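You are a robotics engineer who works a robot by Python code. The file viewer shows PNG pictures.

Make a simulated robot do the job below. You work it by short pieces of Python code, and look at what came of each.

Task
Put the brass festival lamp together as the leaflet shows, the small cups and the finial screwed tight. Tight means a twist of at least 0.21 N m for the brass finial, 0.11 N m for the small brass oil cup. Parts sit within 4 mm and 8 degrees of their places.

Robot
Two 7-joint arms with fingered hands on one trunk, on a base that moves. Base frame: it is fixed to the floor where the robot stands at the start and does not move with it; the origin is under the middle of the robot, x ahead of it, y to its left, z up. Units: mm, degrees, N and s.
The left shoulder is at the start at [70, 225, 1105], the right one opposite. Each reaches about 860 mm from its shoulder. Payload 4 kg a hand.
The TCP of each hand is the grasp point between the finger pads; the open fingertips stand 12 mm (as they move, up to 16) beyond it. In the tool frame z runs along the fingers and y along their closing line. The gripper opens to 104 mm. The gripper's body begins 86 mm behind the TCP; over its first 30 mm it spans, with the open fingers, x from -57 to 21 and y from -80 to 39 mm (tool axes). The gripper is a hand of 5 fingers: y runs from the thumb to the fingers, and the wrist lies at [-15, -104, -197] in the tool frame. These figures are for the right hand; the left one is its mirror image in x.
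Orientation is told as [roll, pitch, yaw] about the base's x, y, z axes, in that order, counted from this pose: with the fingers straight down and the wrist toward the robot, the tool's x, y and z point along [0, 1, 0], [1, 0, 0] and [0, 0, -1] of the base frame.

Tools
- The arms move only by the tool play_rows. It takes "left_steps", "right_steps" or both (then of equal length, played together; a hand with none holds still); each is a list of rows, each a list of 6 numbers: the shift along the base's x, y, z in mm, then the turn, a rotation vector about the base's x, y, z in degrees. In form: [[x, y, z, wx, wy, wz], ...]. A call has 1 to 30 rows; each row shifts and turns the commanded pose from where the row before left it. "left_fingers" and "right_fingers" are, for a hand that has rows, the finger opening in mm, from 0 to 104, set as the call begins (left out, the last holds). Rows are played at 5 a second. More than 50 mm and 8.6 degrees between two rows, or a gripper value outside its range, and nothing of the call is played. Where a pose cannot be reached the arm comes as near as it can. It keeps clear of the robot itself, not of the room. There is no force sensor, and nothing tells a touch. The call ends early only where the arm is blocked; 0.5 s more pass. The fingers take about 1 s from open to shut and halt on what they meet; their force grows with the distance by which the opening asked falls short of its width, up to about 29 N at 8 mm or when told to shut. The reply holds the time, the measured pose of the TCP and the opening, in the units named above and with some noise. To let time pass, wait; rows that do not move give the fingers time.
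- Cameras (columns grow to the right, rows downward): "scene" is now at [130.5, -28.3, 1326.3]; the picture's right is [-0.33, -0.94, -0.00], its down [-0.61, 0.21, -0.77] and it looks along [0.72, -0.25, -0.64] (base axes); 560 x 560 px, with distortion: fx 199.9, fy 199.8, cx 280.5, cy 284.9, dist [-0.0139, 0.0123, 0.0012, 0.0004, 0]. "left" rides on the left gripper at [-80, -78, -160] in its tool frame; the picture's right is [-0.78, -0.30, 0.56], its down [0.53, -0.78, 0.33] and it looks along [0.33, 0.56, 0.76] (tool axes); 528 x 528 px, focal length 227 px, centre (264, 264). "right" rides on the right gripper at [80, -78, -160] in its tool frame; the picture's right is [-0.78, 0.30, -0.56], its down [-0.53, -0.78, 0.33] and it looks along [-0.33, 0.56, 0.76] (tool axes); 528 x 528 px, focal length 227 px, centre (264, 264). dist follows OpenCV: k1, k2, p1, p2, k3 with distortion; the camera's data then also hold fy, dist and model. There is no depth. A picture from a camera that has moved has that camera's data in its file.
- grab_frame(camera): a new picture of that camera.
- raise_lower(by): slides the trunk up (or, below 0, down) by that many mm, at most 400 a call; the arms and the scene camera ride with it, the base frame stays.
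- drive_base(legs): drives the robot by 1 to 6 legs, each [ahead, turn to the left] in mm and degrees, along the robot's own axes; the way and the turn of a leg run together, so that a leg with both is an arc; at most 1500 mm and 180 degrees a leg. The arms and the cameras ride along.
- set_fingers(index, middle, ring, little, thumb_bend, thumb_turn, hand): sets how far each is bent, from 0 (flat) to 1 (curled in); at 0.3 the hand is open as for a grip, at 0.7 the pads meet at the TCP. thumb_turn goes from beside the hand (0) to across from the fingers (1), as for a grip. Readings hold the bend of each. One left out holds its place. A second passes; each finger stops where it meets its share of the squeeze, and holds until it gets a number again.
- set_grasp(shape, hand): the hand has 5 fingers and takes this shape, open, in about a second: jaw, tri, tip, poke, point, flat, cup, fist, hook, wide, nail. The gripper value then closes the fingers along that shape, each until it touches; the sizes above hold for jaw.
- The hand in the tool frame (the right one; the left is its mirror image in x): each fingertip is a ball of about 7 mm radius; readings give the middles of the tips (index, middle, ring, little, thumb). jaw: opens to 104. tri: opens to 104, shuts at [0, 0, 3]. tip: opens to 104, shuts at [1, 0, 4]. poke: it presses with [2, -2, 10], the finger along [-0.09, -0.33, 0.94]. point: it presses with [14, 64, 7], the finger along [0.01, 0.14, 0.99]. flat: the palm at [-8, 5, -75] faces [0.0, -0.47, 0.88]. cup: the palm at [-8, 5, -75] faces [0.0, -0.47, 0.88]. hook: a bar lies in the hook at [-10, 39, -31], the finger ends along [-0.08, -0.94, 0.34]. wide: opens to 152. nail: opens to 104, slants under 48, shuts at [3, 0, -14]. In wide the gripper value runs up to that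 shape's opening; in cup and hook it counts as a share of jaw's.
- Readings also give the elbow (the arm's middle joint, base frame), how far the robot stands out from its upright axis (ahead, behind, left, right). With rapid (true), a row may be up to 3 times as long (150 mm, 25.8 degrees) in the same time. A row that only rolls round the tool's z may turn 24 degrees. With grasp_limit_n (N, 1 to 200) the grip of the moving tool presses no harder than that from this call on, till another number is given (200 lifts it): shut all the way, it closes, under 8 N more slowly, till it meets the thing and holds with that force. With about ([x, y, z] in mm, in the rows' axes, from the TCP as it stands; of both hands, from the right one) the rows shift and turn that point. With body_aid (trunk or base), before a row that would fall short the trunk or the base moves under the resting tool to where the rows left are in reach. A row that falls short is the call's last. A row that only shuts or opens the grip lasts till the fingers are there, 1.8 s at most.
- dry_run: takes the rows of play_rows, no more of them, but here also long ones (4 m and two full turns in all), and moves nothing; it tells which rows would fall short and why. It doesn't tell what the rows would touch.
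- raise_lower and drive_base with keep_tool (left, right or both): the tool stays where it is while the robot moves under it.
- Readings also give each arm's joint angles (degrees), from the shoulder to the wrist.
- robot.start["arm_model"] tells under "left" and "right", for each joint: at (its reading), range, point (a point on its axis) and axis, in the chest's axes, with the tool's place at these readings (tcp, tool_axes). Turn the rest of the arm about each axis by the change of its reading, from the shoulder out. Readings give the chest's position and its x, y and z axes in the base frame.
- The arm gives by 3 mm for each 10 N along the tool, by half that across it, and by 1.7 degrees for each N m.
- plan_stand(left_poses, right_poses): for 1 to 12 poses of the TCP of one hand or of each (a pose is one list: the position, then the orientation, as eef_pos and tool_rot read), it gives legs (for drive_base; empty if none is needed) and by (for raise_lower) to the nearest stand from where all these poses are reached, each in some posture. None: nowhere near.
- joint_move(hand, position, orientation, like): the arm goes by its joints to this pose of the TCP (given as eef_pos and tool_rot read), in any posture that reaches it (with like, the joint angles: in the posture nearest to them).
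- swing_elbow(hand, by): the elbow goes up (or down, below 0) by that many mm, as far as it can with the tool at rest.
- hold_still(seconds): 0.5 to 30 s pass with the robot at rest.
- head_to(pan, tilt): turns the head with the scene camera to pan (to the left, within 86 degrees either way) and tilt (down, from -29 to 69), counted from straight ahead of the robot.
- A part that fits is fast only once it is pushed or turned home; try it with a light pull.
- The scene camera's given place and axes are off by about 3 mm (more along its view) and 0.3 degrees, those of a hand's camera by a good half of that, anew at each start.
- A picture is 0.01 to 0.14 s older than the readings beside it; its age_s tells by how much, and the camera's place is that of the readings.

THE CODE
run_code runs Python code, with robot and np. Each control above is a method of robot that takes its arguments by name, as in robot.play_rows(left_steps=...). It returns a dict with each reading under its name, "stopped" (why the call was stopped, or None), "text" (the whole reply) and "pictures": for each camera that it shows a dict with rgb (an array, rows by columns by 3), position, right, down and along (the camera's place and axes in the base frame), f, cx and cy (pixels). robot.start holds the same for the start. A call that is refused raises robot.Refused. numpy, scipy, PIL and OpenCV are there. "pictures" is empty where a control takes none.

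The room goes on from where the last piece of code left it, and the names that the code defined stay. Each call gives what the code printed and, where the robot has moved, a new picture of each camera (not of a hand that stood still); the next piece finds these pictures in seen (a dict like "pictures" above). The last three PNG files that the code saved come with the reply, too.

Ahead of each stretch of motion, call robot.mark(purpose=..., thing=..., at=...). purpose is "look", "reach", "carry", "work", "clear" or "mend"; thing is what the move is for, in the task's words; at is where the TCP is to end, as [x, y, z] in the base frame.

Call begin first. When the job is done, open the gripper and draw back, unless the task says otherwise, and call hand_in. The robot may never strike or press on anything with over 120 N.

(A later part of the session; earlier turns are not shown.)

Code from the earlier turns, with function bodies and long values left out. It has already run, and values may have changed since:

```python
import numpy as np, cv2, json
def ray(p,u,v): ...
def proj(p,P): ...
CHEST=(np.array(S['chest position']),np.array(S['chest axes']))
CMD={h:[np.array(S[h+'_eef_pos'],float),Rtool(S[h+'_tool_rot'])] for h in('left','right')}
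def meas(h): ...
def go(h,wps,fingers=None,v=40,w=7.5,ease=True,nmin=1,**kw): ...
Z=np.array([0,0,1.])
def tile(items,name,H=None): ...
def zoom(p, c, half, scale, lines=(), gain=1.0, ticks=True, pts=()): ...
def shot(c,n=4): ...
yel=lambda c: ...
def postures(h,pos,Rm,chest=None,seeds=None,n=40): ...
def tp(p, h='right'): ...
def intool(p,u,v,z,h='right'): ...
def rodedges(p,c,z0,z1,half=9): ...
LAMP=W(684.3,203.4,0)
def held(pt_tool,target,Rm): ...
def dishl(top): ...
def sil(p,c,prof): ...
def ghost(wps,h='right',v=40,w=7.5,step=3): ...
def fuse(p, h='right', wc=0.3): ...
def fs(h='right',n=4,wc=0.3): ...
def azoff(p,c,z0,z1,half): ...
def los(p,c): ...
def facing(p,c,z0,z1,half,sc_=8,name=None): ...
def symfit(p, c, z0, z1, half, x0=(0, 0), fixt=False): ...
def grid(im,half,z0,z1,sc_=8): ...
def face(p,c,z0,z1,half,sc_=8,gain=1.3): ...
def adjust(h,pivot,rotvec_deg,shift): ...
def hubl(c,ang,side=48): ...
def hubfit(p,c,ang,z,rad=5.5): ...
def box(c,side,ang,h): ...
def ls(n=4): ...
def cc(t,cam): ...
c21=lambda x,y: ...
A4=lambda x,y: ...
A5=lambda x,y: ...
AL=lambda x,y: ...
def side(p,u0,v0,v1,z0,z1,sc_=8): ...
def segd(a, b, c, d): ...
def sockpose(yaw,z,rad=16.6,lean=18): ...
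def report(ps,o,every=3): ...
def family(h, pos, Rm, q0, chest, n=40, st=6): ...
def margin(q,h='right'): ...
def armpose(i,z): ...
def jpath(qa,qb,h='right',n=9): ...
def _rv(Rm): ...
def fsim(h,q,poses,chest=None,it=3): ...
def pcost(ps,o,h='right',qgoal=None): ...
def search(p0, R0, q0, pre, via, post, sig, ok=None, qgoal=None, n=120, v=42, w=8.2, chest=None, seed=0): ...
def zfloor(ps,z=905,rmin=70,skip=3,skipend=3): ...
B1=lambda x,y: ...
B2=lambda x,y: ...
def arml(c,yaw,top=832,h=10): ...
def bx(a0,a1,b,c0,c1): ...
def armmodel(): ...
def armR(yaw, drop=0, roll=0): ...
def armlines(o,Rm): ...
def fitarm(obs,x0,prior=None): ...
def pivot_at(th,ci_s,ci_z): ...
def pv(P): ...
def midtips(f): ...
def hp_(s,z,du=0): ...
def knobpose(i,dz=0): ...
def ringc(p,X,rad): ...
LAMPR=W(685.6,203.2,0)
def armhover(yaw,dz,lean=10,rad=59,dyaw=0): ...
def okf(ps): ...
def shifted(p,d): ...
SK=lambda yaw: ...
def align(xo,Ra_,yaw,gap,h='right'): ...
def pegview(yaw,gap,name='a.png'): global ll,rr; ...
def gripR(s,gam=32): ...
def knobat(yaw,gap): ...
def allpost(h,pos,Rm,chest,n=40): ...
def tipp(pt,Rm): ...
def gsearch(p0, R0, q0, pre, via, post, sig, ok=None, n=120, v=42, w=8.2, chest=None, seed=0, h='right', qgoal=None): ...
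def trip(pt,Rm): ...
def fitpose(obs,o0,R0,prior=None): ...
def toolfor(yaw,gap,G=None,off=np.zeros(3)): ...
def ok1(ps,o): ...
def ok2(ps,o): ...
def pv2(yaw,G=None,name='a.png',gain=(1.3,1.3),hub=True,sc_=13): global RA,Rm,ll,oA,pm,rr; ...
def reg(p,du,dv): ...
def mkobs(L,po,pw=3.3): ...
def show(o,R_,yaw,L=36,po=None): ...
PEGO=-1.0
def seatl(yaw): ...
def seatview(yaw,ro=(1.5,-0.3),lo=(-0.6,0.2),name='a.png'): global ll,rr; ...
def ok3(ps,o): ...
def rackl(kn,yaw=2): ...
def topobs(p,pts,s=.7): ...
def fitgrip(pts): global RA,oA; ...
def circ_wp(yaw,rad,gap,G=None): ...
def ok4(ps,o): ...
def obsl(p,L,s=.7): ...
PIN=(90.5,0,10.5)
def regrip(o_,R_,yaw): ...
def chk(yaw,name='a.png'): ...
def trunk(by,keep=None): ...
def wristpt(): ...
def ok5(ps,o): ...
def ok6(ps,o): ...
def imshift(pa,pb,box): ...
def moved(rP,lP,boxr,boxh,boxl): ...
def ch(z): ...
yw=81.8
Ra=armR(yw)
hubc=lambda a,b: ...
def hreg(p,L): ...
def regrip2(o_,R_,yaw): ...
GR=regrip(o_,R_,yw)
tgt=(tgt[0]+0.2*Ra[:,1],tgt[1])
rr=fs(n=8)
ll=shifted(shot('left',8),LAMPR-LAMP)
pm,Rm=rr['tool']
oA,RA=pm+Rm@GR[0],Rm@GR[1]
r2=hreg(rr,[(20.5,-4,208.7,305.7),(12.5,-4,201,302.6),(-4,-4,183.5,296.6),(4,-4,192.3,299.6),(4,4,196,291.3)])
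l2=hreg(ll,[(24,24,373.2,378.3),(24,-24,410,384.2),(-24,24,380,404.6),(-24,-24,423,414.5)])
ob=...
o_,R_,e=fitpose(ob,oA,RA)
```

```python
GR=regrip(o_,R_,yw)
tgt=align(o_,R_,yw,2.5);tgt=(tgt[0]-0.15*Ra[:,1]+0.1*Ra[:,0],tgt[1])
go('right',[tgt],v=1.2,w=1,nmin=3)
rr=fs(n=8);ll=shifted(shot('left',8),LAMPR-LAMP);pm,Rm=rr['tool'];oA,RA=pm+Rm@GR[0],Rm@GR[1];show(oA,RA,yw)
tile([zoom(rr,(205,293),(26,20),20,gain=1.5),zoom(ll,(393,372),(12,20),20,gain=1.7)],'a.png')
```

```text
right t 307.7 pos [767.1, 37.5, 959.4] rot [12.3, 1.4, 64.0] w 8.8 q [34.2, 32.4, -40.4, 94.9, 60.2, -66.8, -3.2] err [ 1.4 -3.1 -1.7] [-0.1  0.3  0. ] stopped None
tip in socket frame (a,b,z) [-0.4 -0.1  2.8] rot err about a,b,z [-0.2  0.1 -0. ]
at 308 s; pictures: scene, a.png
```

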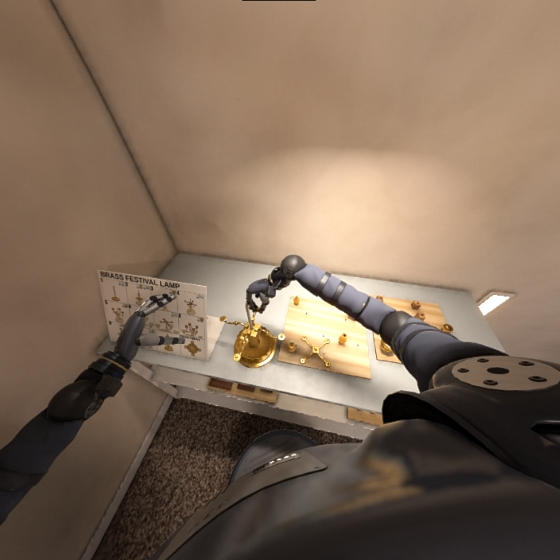

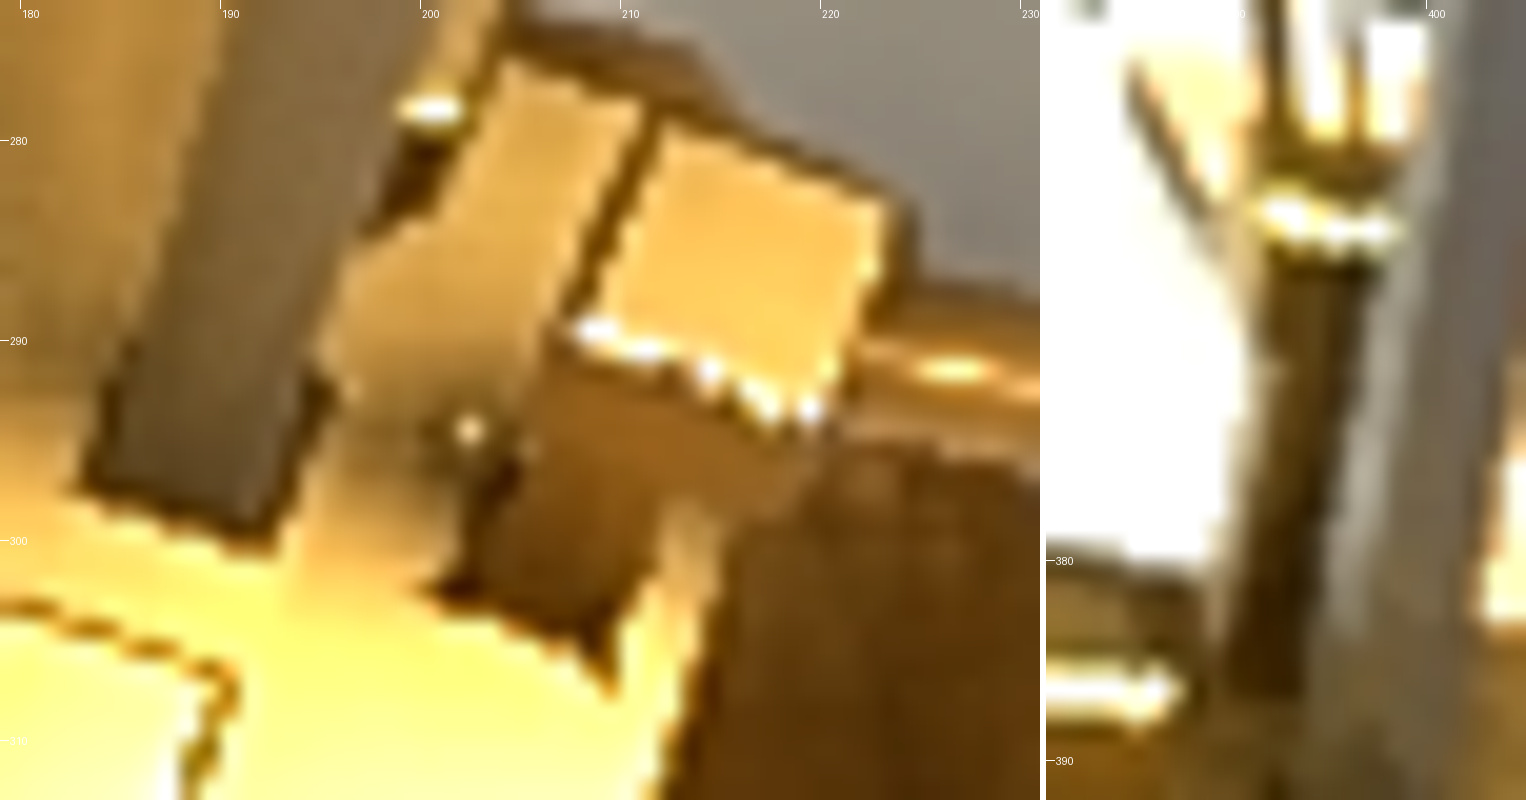

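```python
print(rr['rgb'][294:309,199:213,0].astype(int))
print(ll['rgb'][376:391,386:398,0].astype(int))
r2=hreg(rr,[(20.5,-4,209.5,305.9),(12.5,-4,201.6,302.8),(-4,-4,183.2,297.3),(4,-4,192.7,300.4),(4,4,195.5,292)])
l2=hreg(ll,[(24,24,373.2,378.3),(24,-24,410,384.2),(-24,24,380,404.6),(-24,-24,423,414.5)])
ob=topobs(r2,[(211.6,277.8),(224.6,282.8),(207.3,289.5),(220.5,294.7),None,None,(258,305.8)],.5)
ob+=obsl(l2,[((PEGO-3.3,3.3,-36),389.8,385.8),((-5.5,5.5,0),391.5,362.3)],.6)
o_,R_,e=fitpose(ob,oA,RA);print(e.round(1));show(o_,R_,yw);chk(yw)
tile([zoom(ll,(395,355),(25,40),12,gain=1.3)],'b.png')
```

```text
[[ 88  67  81 158  87  69  89  93  96  98  98 100 101 101]
 [ 94  75  69  88  64  67 100  88  89  94  99 100 102 101]
 [ 89  71  64  66  57  42  77  83  86  88  93  94  99 100]
 [102  88  81  58  42  48  80  83  82  84  91  92  92  99]
 [114 102  97  59  48  71  76  78  79  81  89  88  89 112]
 [131 123 110  57  60  70  72  74  75  78  85  86  92 128]
 [143 140 121  62  63  69  68  70  71  78  81  81  99 144]
 [166 152  89  52  63  66  62  64  67  73  75  74  97 149]
 [155 102  48  43  59  64  64  65  64  67  66  82 163 156]
 [194 170 108  92  91  66  59  61  60  54  55 121 191 175]
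 [208 208 218 216 208 136  95  62  60  47  83 197 204 190]
 [215 214 221 217 223 226 213 142 133  61  93 226 210 199]
 [224 223 224 224 224 228 228 230 231 128 101 231 218 215]
 [229 227 228 228 228 230 228 235 240 227 151 230 230 230]
 [236 235 235 234 235 233 231 236 235 235 230 235 237 221]]
[[171 172 178 174 112  68  52  42  32  62 103  98]
 [172 173 179 170 112  61  47  35  30  63  99  93]
 [177 180 181 134  98  53  38  32  42  84  99  87]
 [173 188 188 130  90  47  36  32  41  85  92  78]
 [ 85  94 114 100  78  44  36  28  42  85  85  74]
 [ 48  46  68  90  62  35  32  27  40  78  80  68]
 [ 54  51  60  89  56  34  30  30  48  76  79  66]
 [ 55  53  59  82  47  33  32  33  55  68  74  66]
 [ 48  48  54  60  39  34  32  35  58  62  66  66]
 [113  66  51  52  38  36  32  35  58  61  64  65]
 [225 116  45  54  43  38  33  35  58  60  65  66]
 [150  75  48  58  55  51  48  48  59  62  63  64]
 [ 78  60  57  61  60  55  49  50  59  61  58  56]
 [ 71  63  60  56  54  52  51  54  57  56  52  53]
 [ 70  66  62  57  55  52  46  54  56  54  50  49]]
hub res [[0.1, -0.0], [0.4, -0.3], [-0.7, 0.2], [0.3, 0.4], [-0.1, -0.3]] [ 0.8 -0.8]
hub res [[0.2, 0.7], [-0.4, -0.6], [0.5, -0.2], [-0.3, 0.1]] [-1.6 -1.2]
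[ 1.3 -0.4  0.1  0.3 -0.1 -0.1 -0.8  0.2 -0.  -0.4  0.2 -0.1  0.7  0.7]
tip in socket frame (a,b,z) [-2.4  1.5  2.2] rot err about a,b,z [ 0.2  3.5 -1.6]
at 308 s; pictures: a.png, b.png
```

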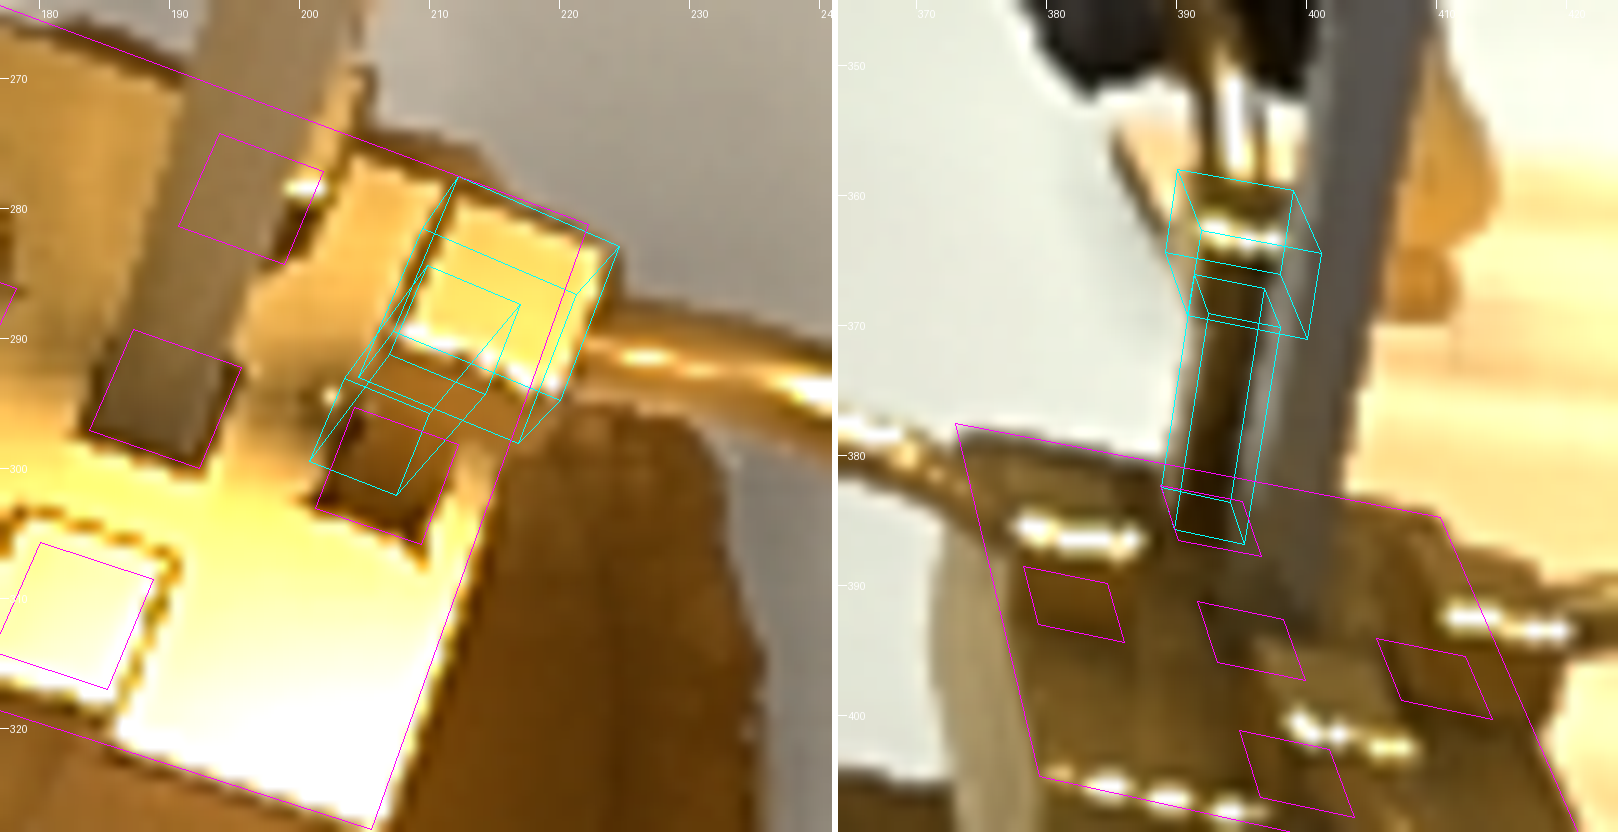

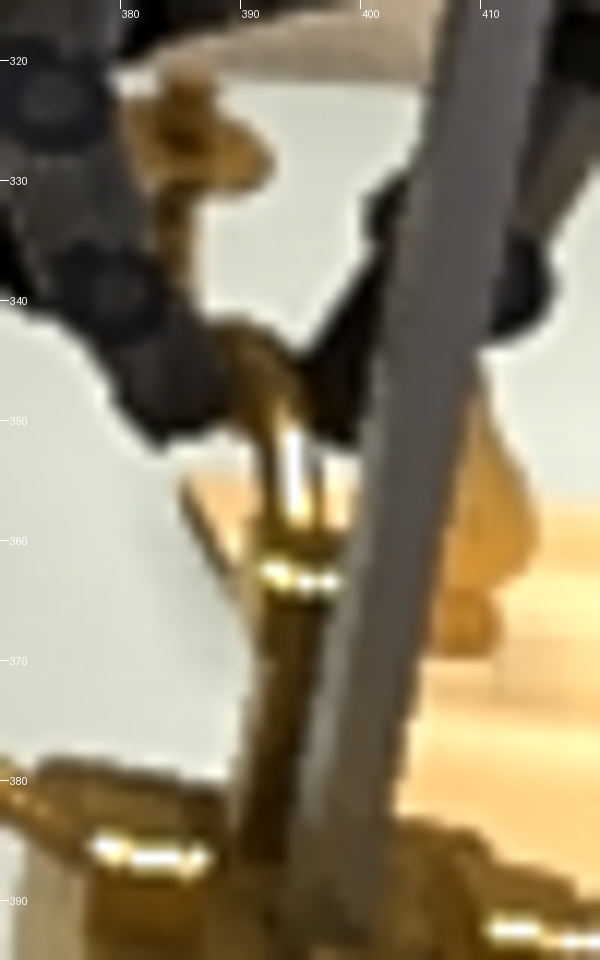

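```python
robot.mark(purpose='work',thing='fourth S-arm into the far socket',at=(CMD['right'][0]-28*Z).round().tolist())
t1=adjust('right',SK(yw),np.zeros(3),-0.5*Ra[:,1]-1.0*Z);t2=(t1[0]-3*Z+0.2*Ra[:,0],t1[1])
go('right',[t1+(0.6,),t2+(1.0,)],ease=False)
def pv3(name='a.png'):
    global rr,ll,pm,Rm
    rr=fs(n=6);ll=shifted(shot('left',6),LAMPR-LAMP);pm,Rm=rr['tool']
    tile([zoom(rr,(205,293),(26,20),20,gain=1.4),zoom(ll,(393,372),(14,20),20,gain=1.5)],name)
pv3()
```

```text
right t 309.7 pos [766.0, 39.2, 956.1] rot [12.3, 1.3, 64.0] w 8.7 q [33.9, 32.3, -40.5, 94.5, 60.1, -66.3, -3.7] err [ 0.3 -0.9 -1. ] [0.  0.3 0. ] stopped None
at 310 s; pictures: scene, right, a.png
```

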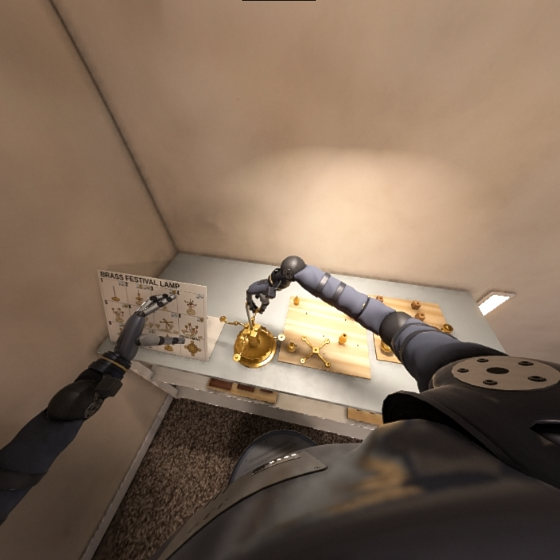

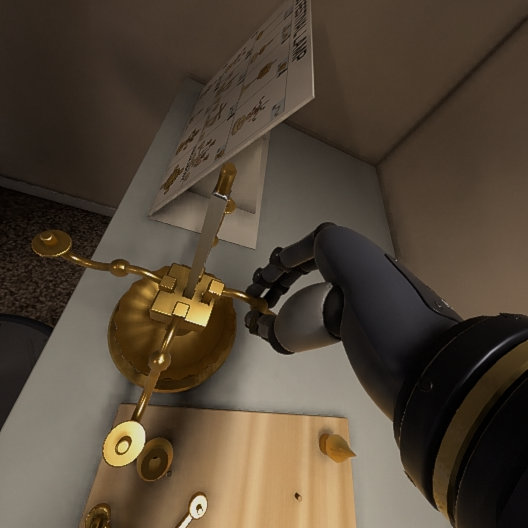

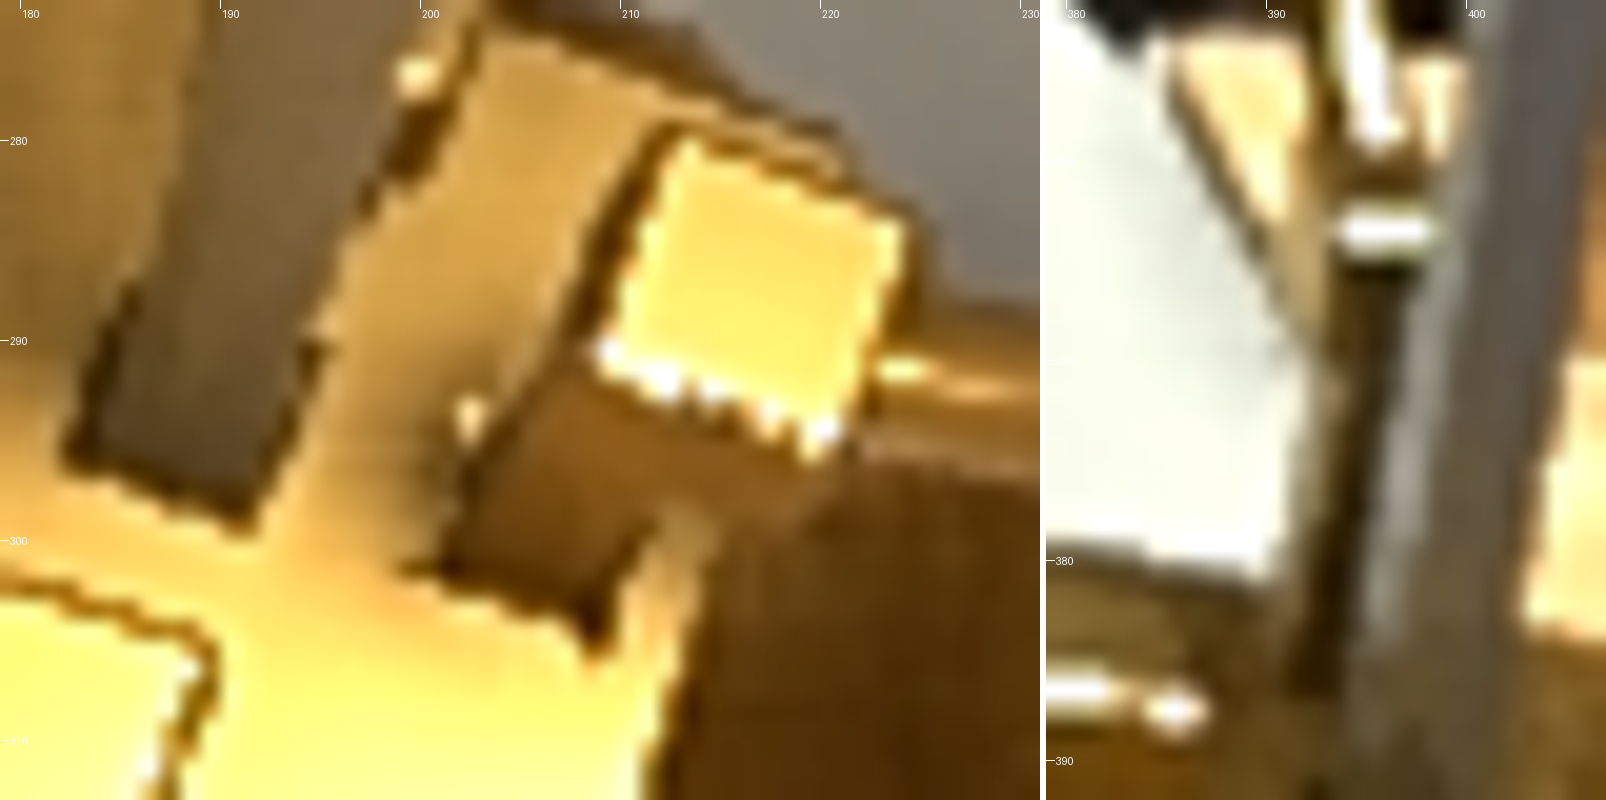

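```python
t1=adjust('right',SK(yw),np.zeros(3),1.8*Z);t2=(t1[0]+0.9*Ra[:,1]+0.2*Ra[:,0],t1[1])
go('right',[t1+(1.0,),t2+(0.5,)],ease=False)
pv3()
print(ll['rgb'][376:391,386:398,0].astype(int))
```

```text
right t 310.6 pos [766.1, 40.1, 957.4] rot [12.3, 1.3, 64.0] w 8.7 q [34.0, 32.2, -40.6, 94.6, 60.0, -66.5, -3.4] err [-0.1 -0.7 -1.5] [0.  0.3 0. ] stopped None
[[167 168 167 172 174 112  93  47  28  64 105 104]
 [167 168 170 175 168 108  86  45  27  63 103  98]
 [173 173 174 178 155 101  62  34  34  72 100  92]
 [179 180 179 180 125  83  50  30  42  86  92  77]
 [ 92 107 116 151 116  84  43  25  36  76  86  74]
 [ 49  54  56  77  86  78  40  24  42  84  90  70]
 [ 57  54  48  58  85  75  38  28  51  80  85  67]
 [ 58  58  52  64  78  52  30  28  44  67  78  64]
 [ 55  54  54  58  64  40  29  33  58  71  67  62]
 [ 48  48  56  54  54  35  29  33  56  60  62  62]
 [ 80  57  50  51  48  37  32  36  58  61  64  63]
 [141  80  56  60  58  51  48  46  59  62  61  62]
 [ 91  88  62  60  62  58  48  47  59  59  56  53]
 [ 70  80  61  58  60  56  49  48  52  53  50  51]
 [ 68  67  60  61  58  56  50  50  53  50  48  47]]
at 311 s; pictures: scene, a.png
```

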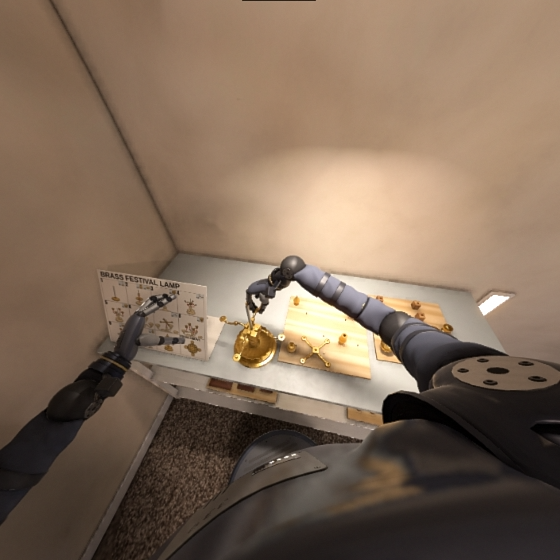

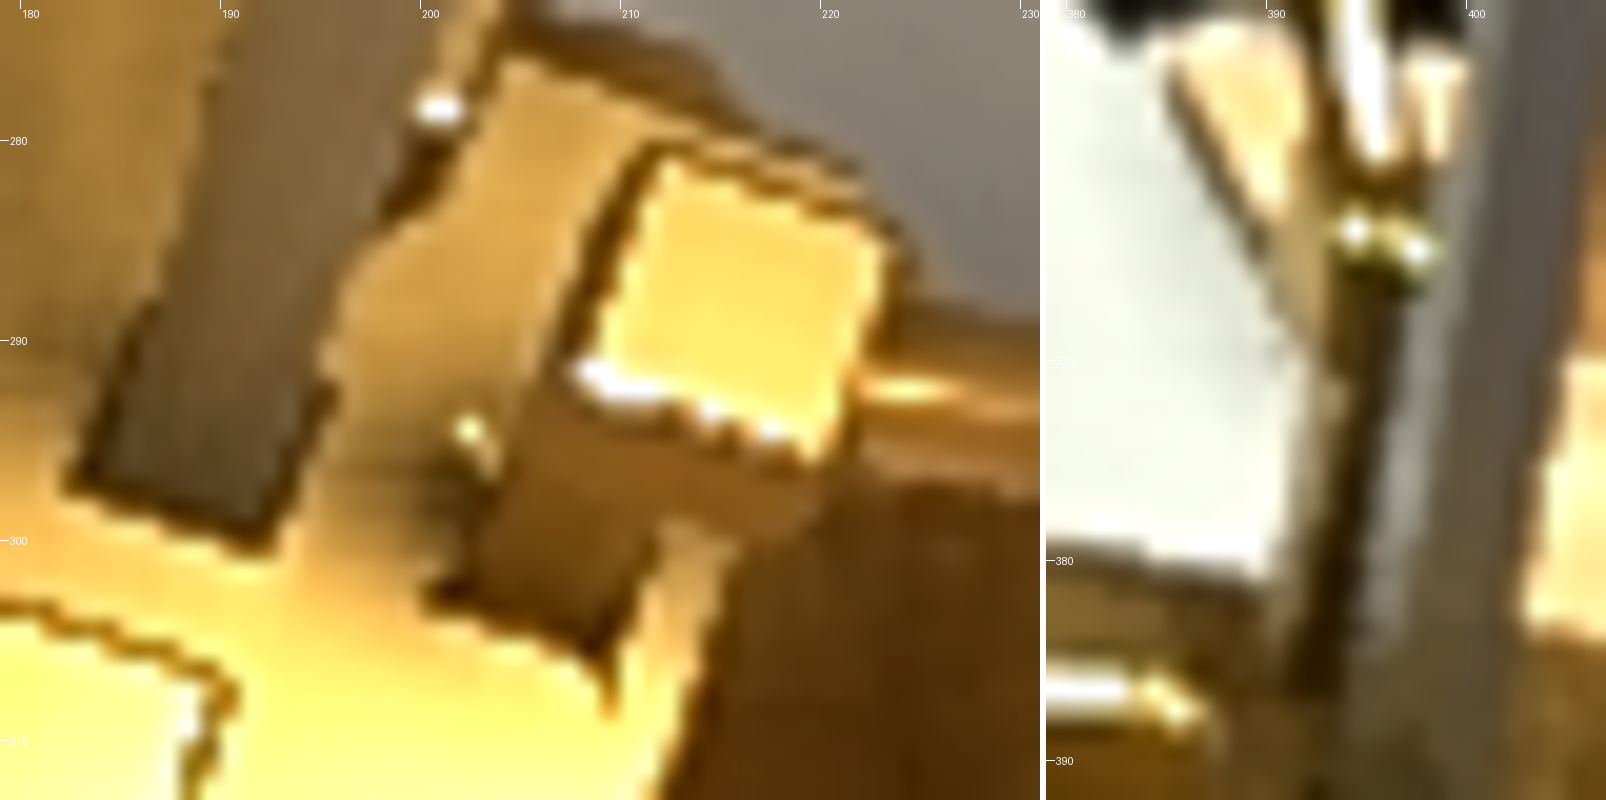

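```python
def xat(p,P,row):
    a,b=proj(p,P),proj(p,P+30*Z);return a[0]+(row-a[1])*(b[0]-a[0])/(b[1]-a[1])
l2=hreg(ll,[(24,24,373.3,378.4),(24,-24,410.2,384.3),(-24,24,380.2,404.7),(-24,-24,423.2,414.6)])
for row in(372.5,377.5,382.5):
    print(row,'peg far-left,near-left',[round(xat(l2,SK(yw)+Ra@np.array([a,3.5,0]),row),2) for a in(3.5,-3.5)],'rod far-left, near-left, near-right',[round(xat(l2,hubc(a,b),row),2) for a,b in((3.5,3.5),(-3.5,3.5),(-3.5,-3.5))])
l8=shot('left',10)
for c in(0,2):print(l8['rgb'][[372,377,382],388:407,c].astype(int))
print([(proj(l2,SK(yw)+Ra[:,i])-proj(l2,SK(yw))).round(2) for i in range(3)])
```

```text
hub res [[0.1, 0.7], [-0.4, -0.6], [0.5, -0.2], [-0.3, 0.1]] [-1.5 -1.1]
372.5 peg far-left,near-left [np.float64(391.21), np.float64(393.09)] rod far-left, near-left, near-right [np.float64(395.84), np.float64(397.97), np.float64(404.35)]
377.5 peg far-left,near-left [np.float64(390.34), np.float64(392.21)] rod far-left, near-left, near-right [np.float64(394.93), np.float64(397.04), np.float64(403.38)]
382.5 peg far-left,near-left [np.float64(389.46), np.float64(391.32)] rod far-left, near-left, near-right [np.float64(394.02), np.float64(396.12), np.float64(402.42)]
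[[162 164 169 153 111  99  52  37  73  98  88  66  64  65  63  58  96 181 183]
 [173 178 172 110  88  47  28  64 105 100  69  65  67  65  60 106 208 208 205]
 [ 48  60  87  77  39  30  52  83  86  68  69  70  68  64 100 195 200 198 202]]
[[154 155 155 130  76  58  16  13  58  86  73  46  42  45  44  33  50 111  99]
 [164 168 154  80  51  13   4  48  92  85  47  39  42  41  28  56 135 123 117]
 [ 10  21  48  39   6   3  31  65  66  41  38  40  40  31  52 127 117 111 112]]
[array([-0.2, -0.5]), array([-0.8, -0.2]), array([ 0.1, -0.6])]
at 311 s; pictures: none, as the robot has not moved
```

```python
t1=adjust('right',SK(yw),np.zeros(3),-2.5*Z+0.3*Ra[:,0])
go('right',[t1],v=0.7,ease=False)
pv3()
```

```text
right t 311.7 pos [768.2, 38.8, 954.2] rot [12.3, 1.3, 64.0] w 8.6 q [33.9, 32.1, -40.6, 94.1, 60.1, -66.2, -3.9] err [ 1.7 -1.9 -2.2] [0.  0.3 0. ] stopped None
at 312 s; pictures: scene, a.png
```

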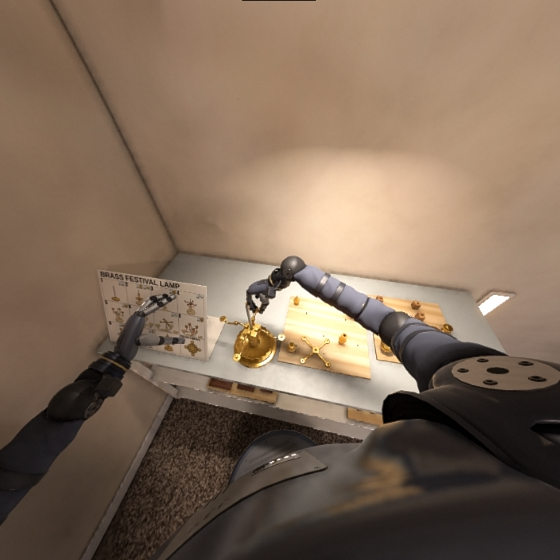

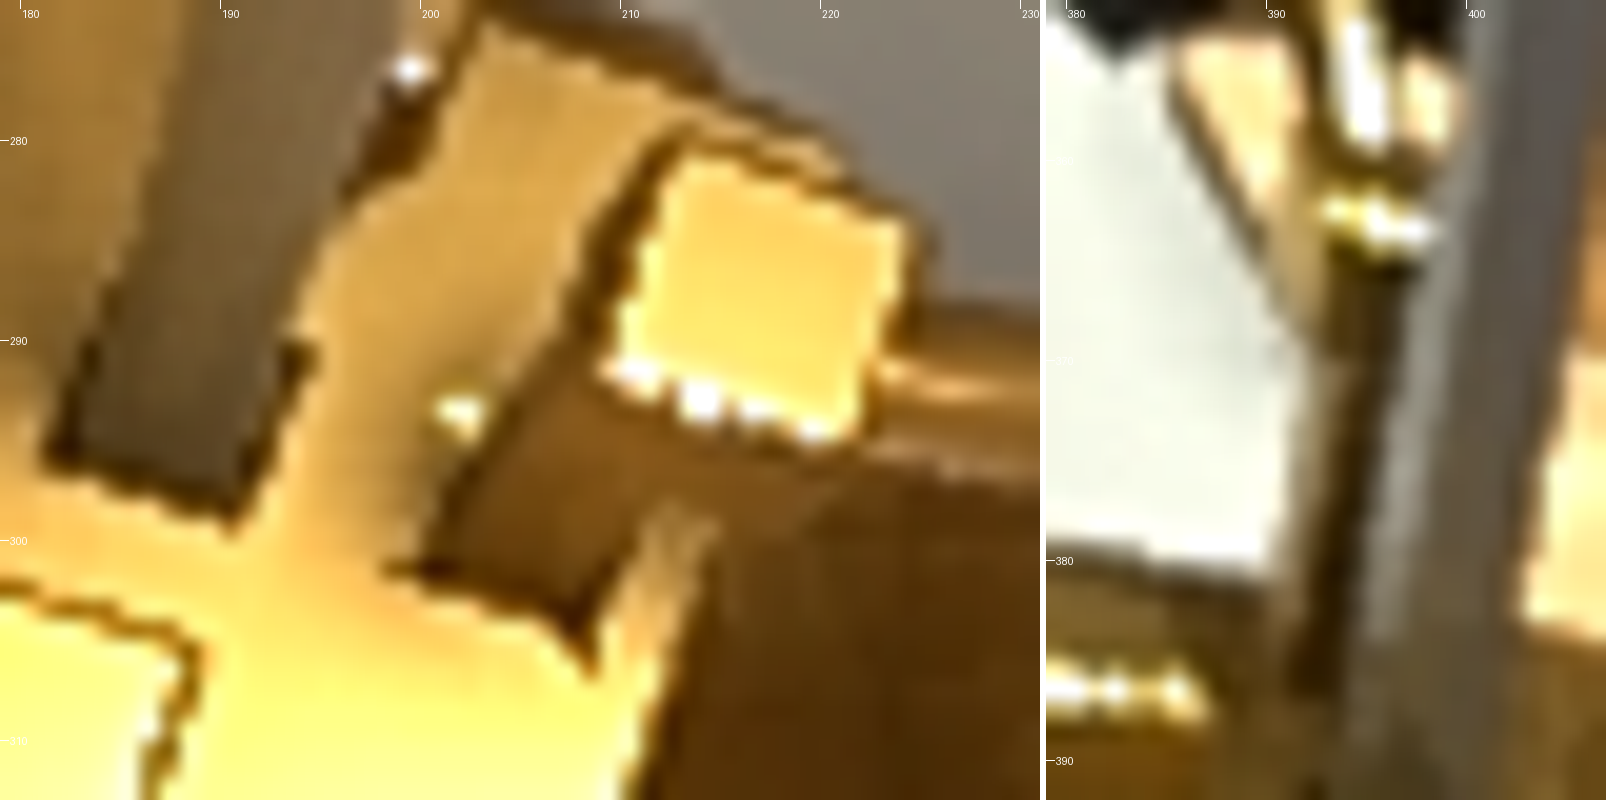

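```python
print(CHEST[0],pm-CMD['right'][0],meas('right')[0]-CMD['right'][0])
t1=adjust('right',CMD['right'][0],-1.0*Ra[:,1],2.0*Ra[:,0]+0.5*Z)
go('right',[t1],v=0.6,ease=False)
pv3();print(CHEST[0],pm-CMD['right'][0],meas('right')[0]-CMD['right'][0])
```

```text
[ 232.3  -49.3 1332.1] [ 1.  -1.2 -1.1] [ 1.7 -1.9 -2.2]
right t 313.4 pos [768.7, 38.9, 955.6] rot [11.4, 1.0, 64.0] w 8.6 q [33.9, 32.4, -40.6, 94.6, 59.4, -66.0, -3.8] err [ 0.3 -1.2 -1.3] [0.2 0.3 0. ] stopped None
[ 232.2  -49.2 1332.1] [ 0.5 -1.1 -0.8] [ 0.3 -1.2 -1.3]
at 313 s; pictures: scene, a.png
```

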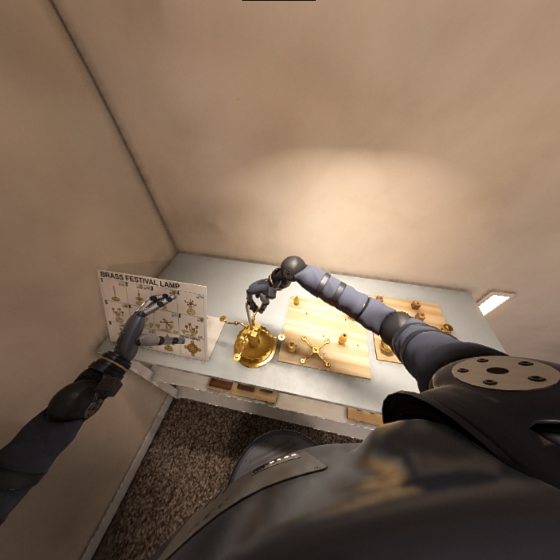

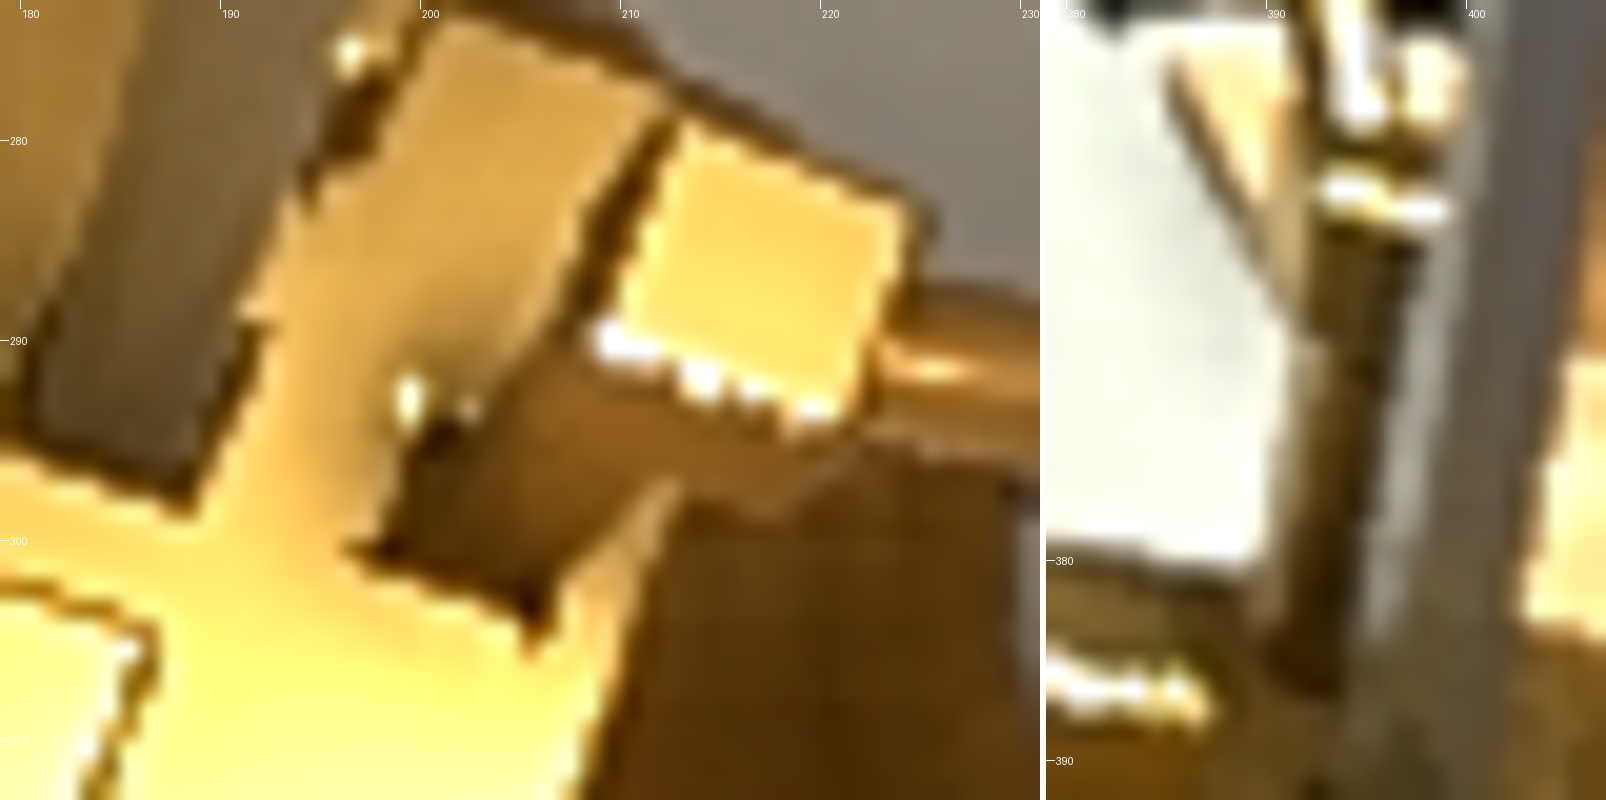

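```python
oA,RA=pm+Rm@GR[0],Rm@GR[1]
tile([zoom(rr,(232,298),(45,28),11,gain=1.5),zoom(ll,(395,355),(25,40),11,gain=1.3)],'b.png')
r2=hreg(rr,[(20.5,-4,206.2,304.3),(12.5,-4,198,301.3),(-4,-4,179.5,295.3),(4,-4,188.8,298.5),(4,4,192,289.5)])
l2=hreg(ll,[(24,24,373.6,378.3),(24,-24,410.4,384.2),(-24,24,380.4,404.6),(-24,-24,423.4,414.5)])
ob=topobs(r2,[(212.7,277.7),(225.7,282.7),(208.6,290),(221.8,294.8),None,None,(258,305.8)],.5)
ob+=obsl(l2,[((PEGO-3.5,3.5,-36),390.7,384.0),((-5.5,5.5,0),392.3,361),(PIN,385,322.5)],.6)
o_,R_,e=fitpose(ob,oA,RA);print(e.round(1));show(o_,R_,yw);chk(yw)
```

```text
hub res [[0.0, 0.0], [0.2, -0.0], [-0.4, 0.3], [0.1, 0.4], [-0.0, -0.7]] [-0.4 -1.2]
hub res [[0.2, 0.7], [-0.4, -0.6], [0.5, -0.2], [-0.3, 0.1]] [-1.2 -1.3]
[ 0.6 -0.6 -0.1  0.4 -1.3 -1.  -1.5  0.4  3.1  0.9 -0.   0.   0.4  0.4 -1.   1.4]
tip in socket frame (a,b,z) [1.1 0.2 2.5] rot err about a,b,z [-0.4  2.9 -1.6]
at 313 s; pictures: b.png, a.png
```

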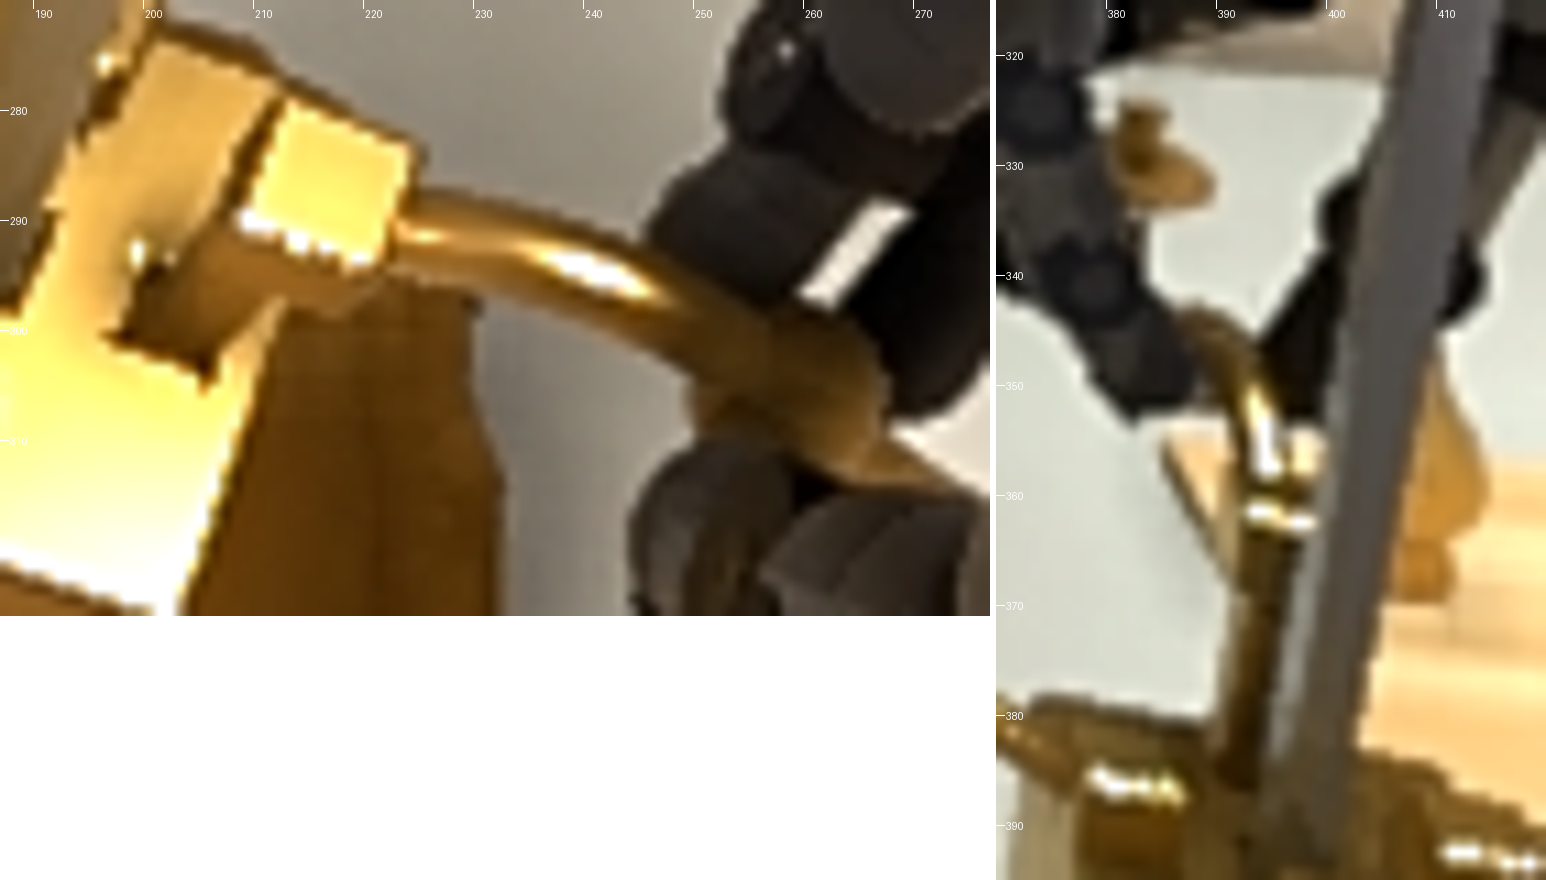

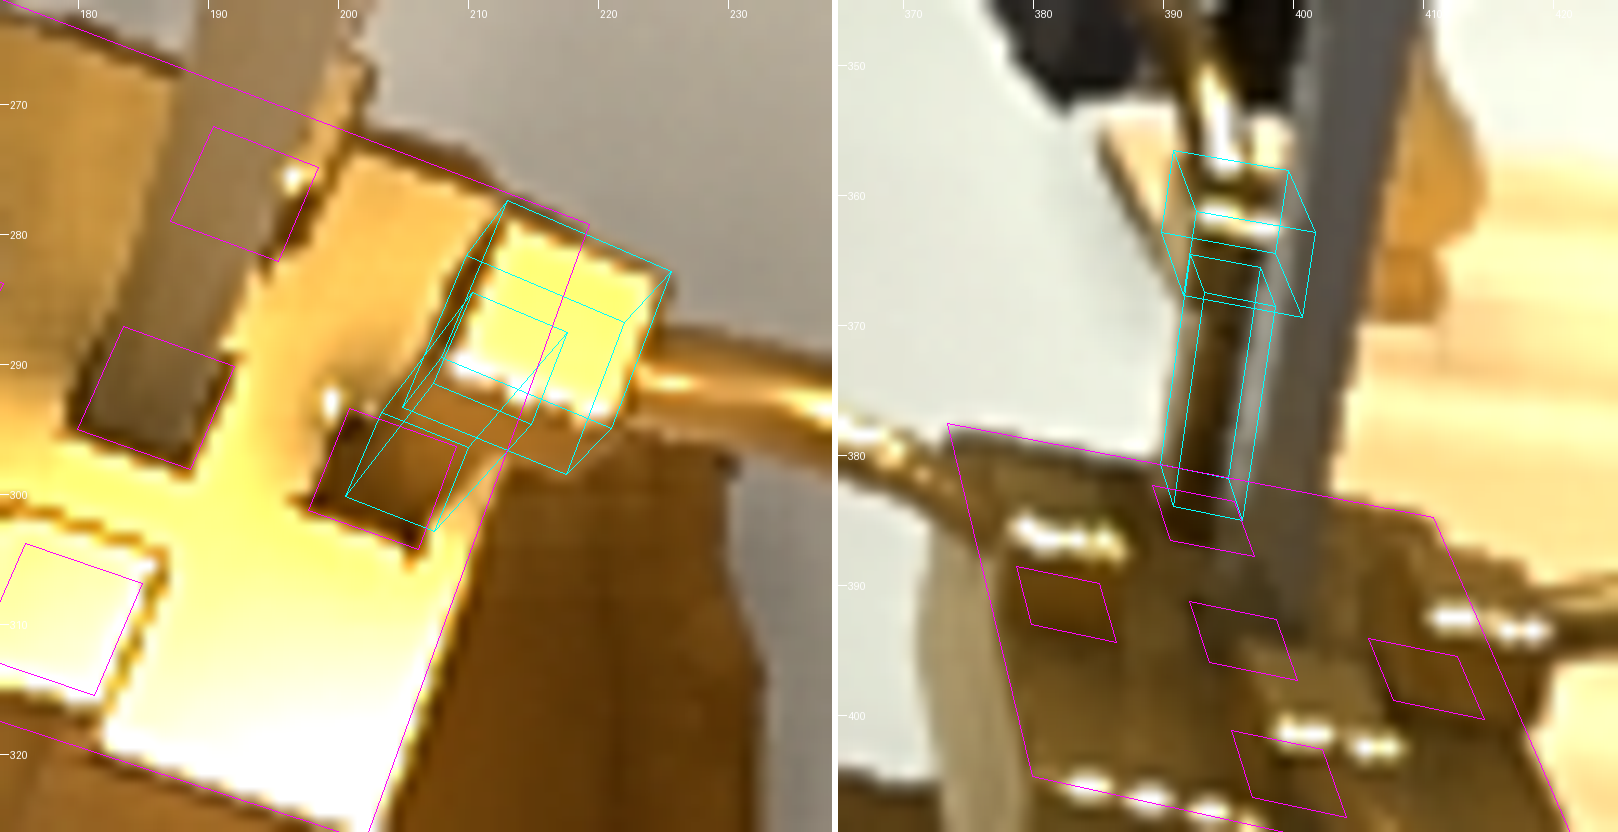

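```python
def lineres(p,o,R_,A,B,u,v):
    a,b=proj(p,o+R_@np.array(A,float)),proj(p,o+R_@np.array(B,float));d=(b-a)/np.linalg.norm(b-a);return d[0]*(v-a[1])-d[1]*(u-a[0])
NO=((PEGO+3.4,-3.4,-36),(PEGO+3.4,-3.4,-10));FI=((PEGO-3.4,3.4,-36),(PEGO-3.4,3.4,-10));FO=((PEGO+3.4,3.4,-36),(PEGO+3.4,3.4,-10))
ob=topobs(r2,[(212.7,277.7),(225.7,282.7),(208.6,290),(221.8,294.8),None,None,(258.6,305.5)],.5)
ob+=obsl(l2,[((-5.5,5.5,0),392.3,361),(PIN,383.3,324.4)],.6)
pr=lambda o,R_:np.array([lineres(r2,o,R_,*NO,207.2,301.5),lineres(r2,o,R_,*NO,211.5,297.7),lineres(r2,o,R_,*FI,204,292.7),lineres(l2,o,R_,*FO,389.8,378),lineres(l2,o,R_,*FI,391.9,378)])/0.3
o_,R_,e=fitpose(ob,oA,RA,pr);print(e.round(1));show(o_,R_,yw);chk(yw)
```

```text
[ 0.8 -0.5 -0.1  0.3 -0.7 -0.7 -0.9  0.4  1.3  0.4  0.2  0.6 -0.4  0.1 -1.9 -0.9  2.7 -0.6  1. ]
tip in socket frame (a,b,z) [0.5 0.5 2.1] rot err about a,b,z [-0.3  4.2 -0.6]
at 313 s; pictures: a.png
```

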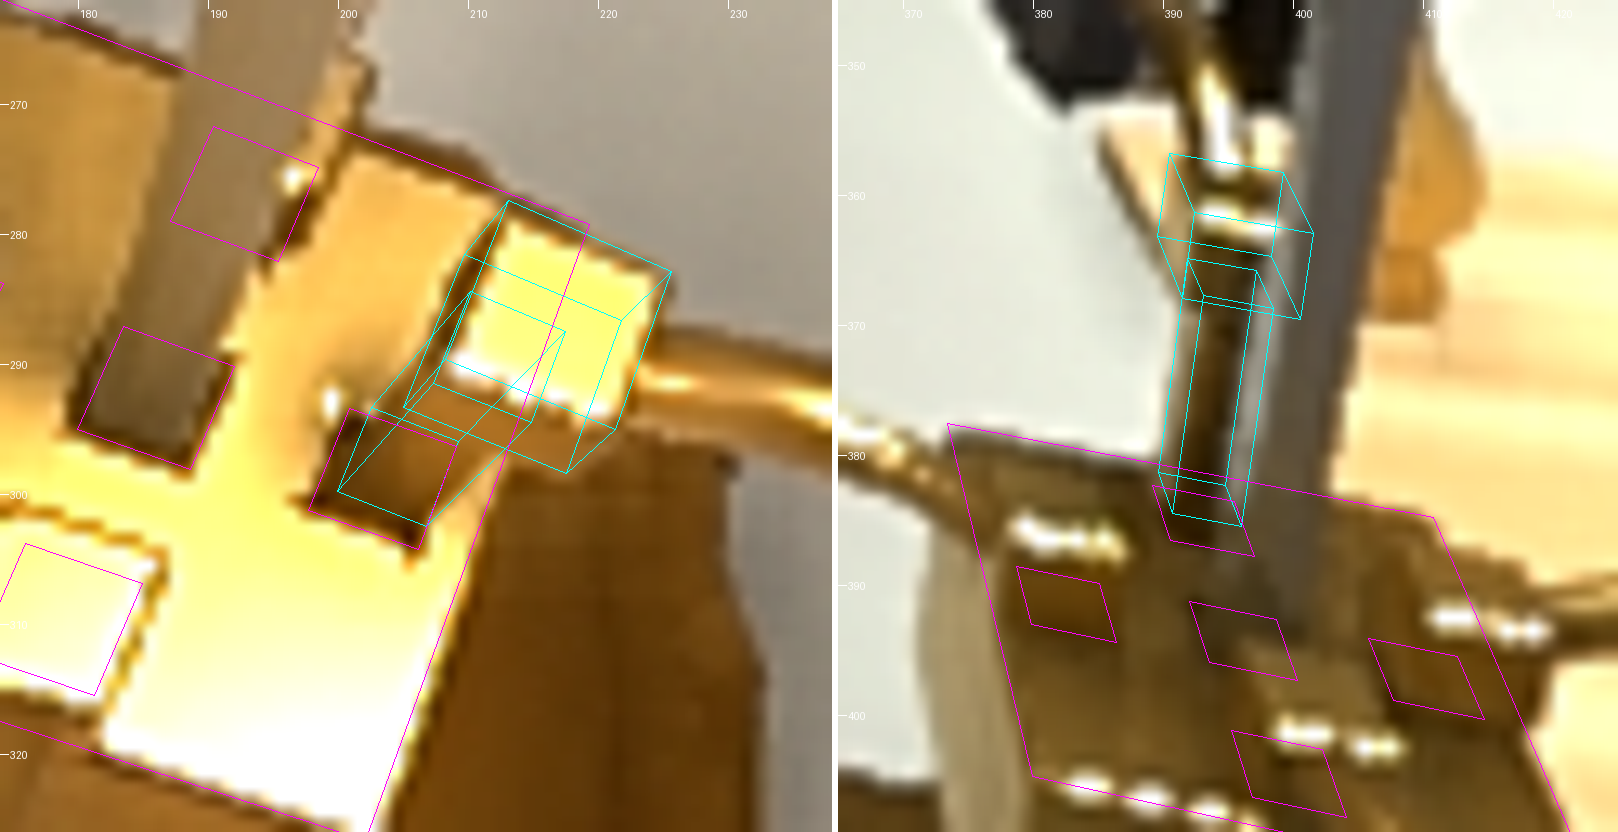

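```python
tip=o_+R_@np.array([PEGO,0,-37.5])
t1=adjust('right',tip,-5.0*Ra[:,1],-0.2*Ra[:,0]-0.4*Ra[:,1]-0.3*Z)
go('right',[t1],v=1.0,w=1,ease=False)
pv3();print(CHEST[0],pm-CMD['right'][0],meas('right')[0]-CMD['right'][0])
tile([zoom(ll,(395,355),(25,40),11,gain=1.3)],'b.png')
```

```text
right t 314.9 pos [766.1, 40.5, 958.5] rot [6.0, 0.7, 63.8] w 8.6 q [33.4, 32.9, -42.1, 98.9, 52.8, -66.0, -0.6] err [ 0.9 -0.3 -1.7] [-0.2 -0.  -0.1] stopped None
[ 232.1  -49.3 1332.1] [ 0.6 -1.3 -0.6] [ 0.9 -0.3 -1.7]
at 315 s; pictures: scene, right, a.png, b.png
```

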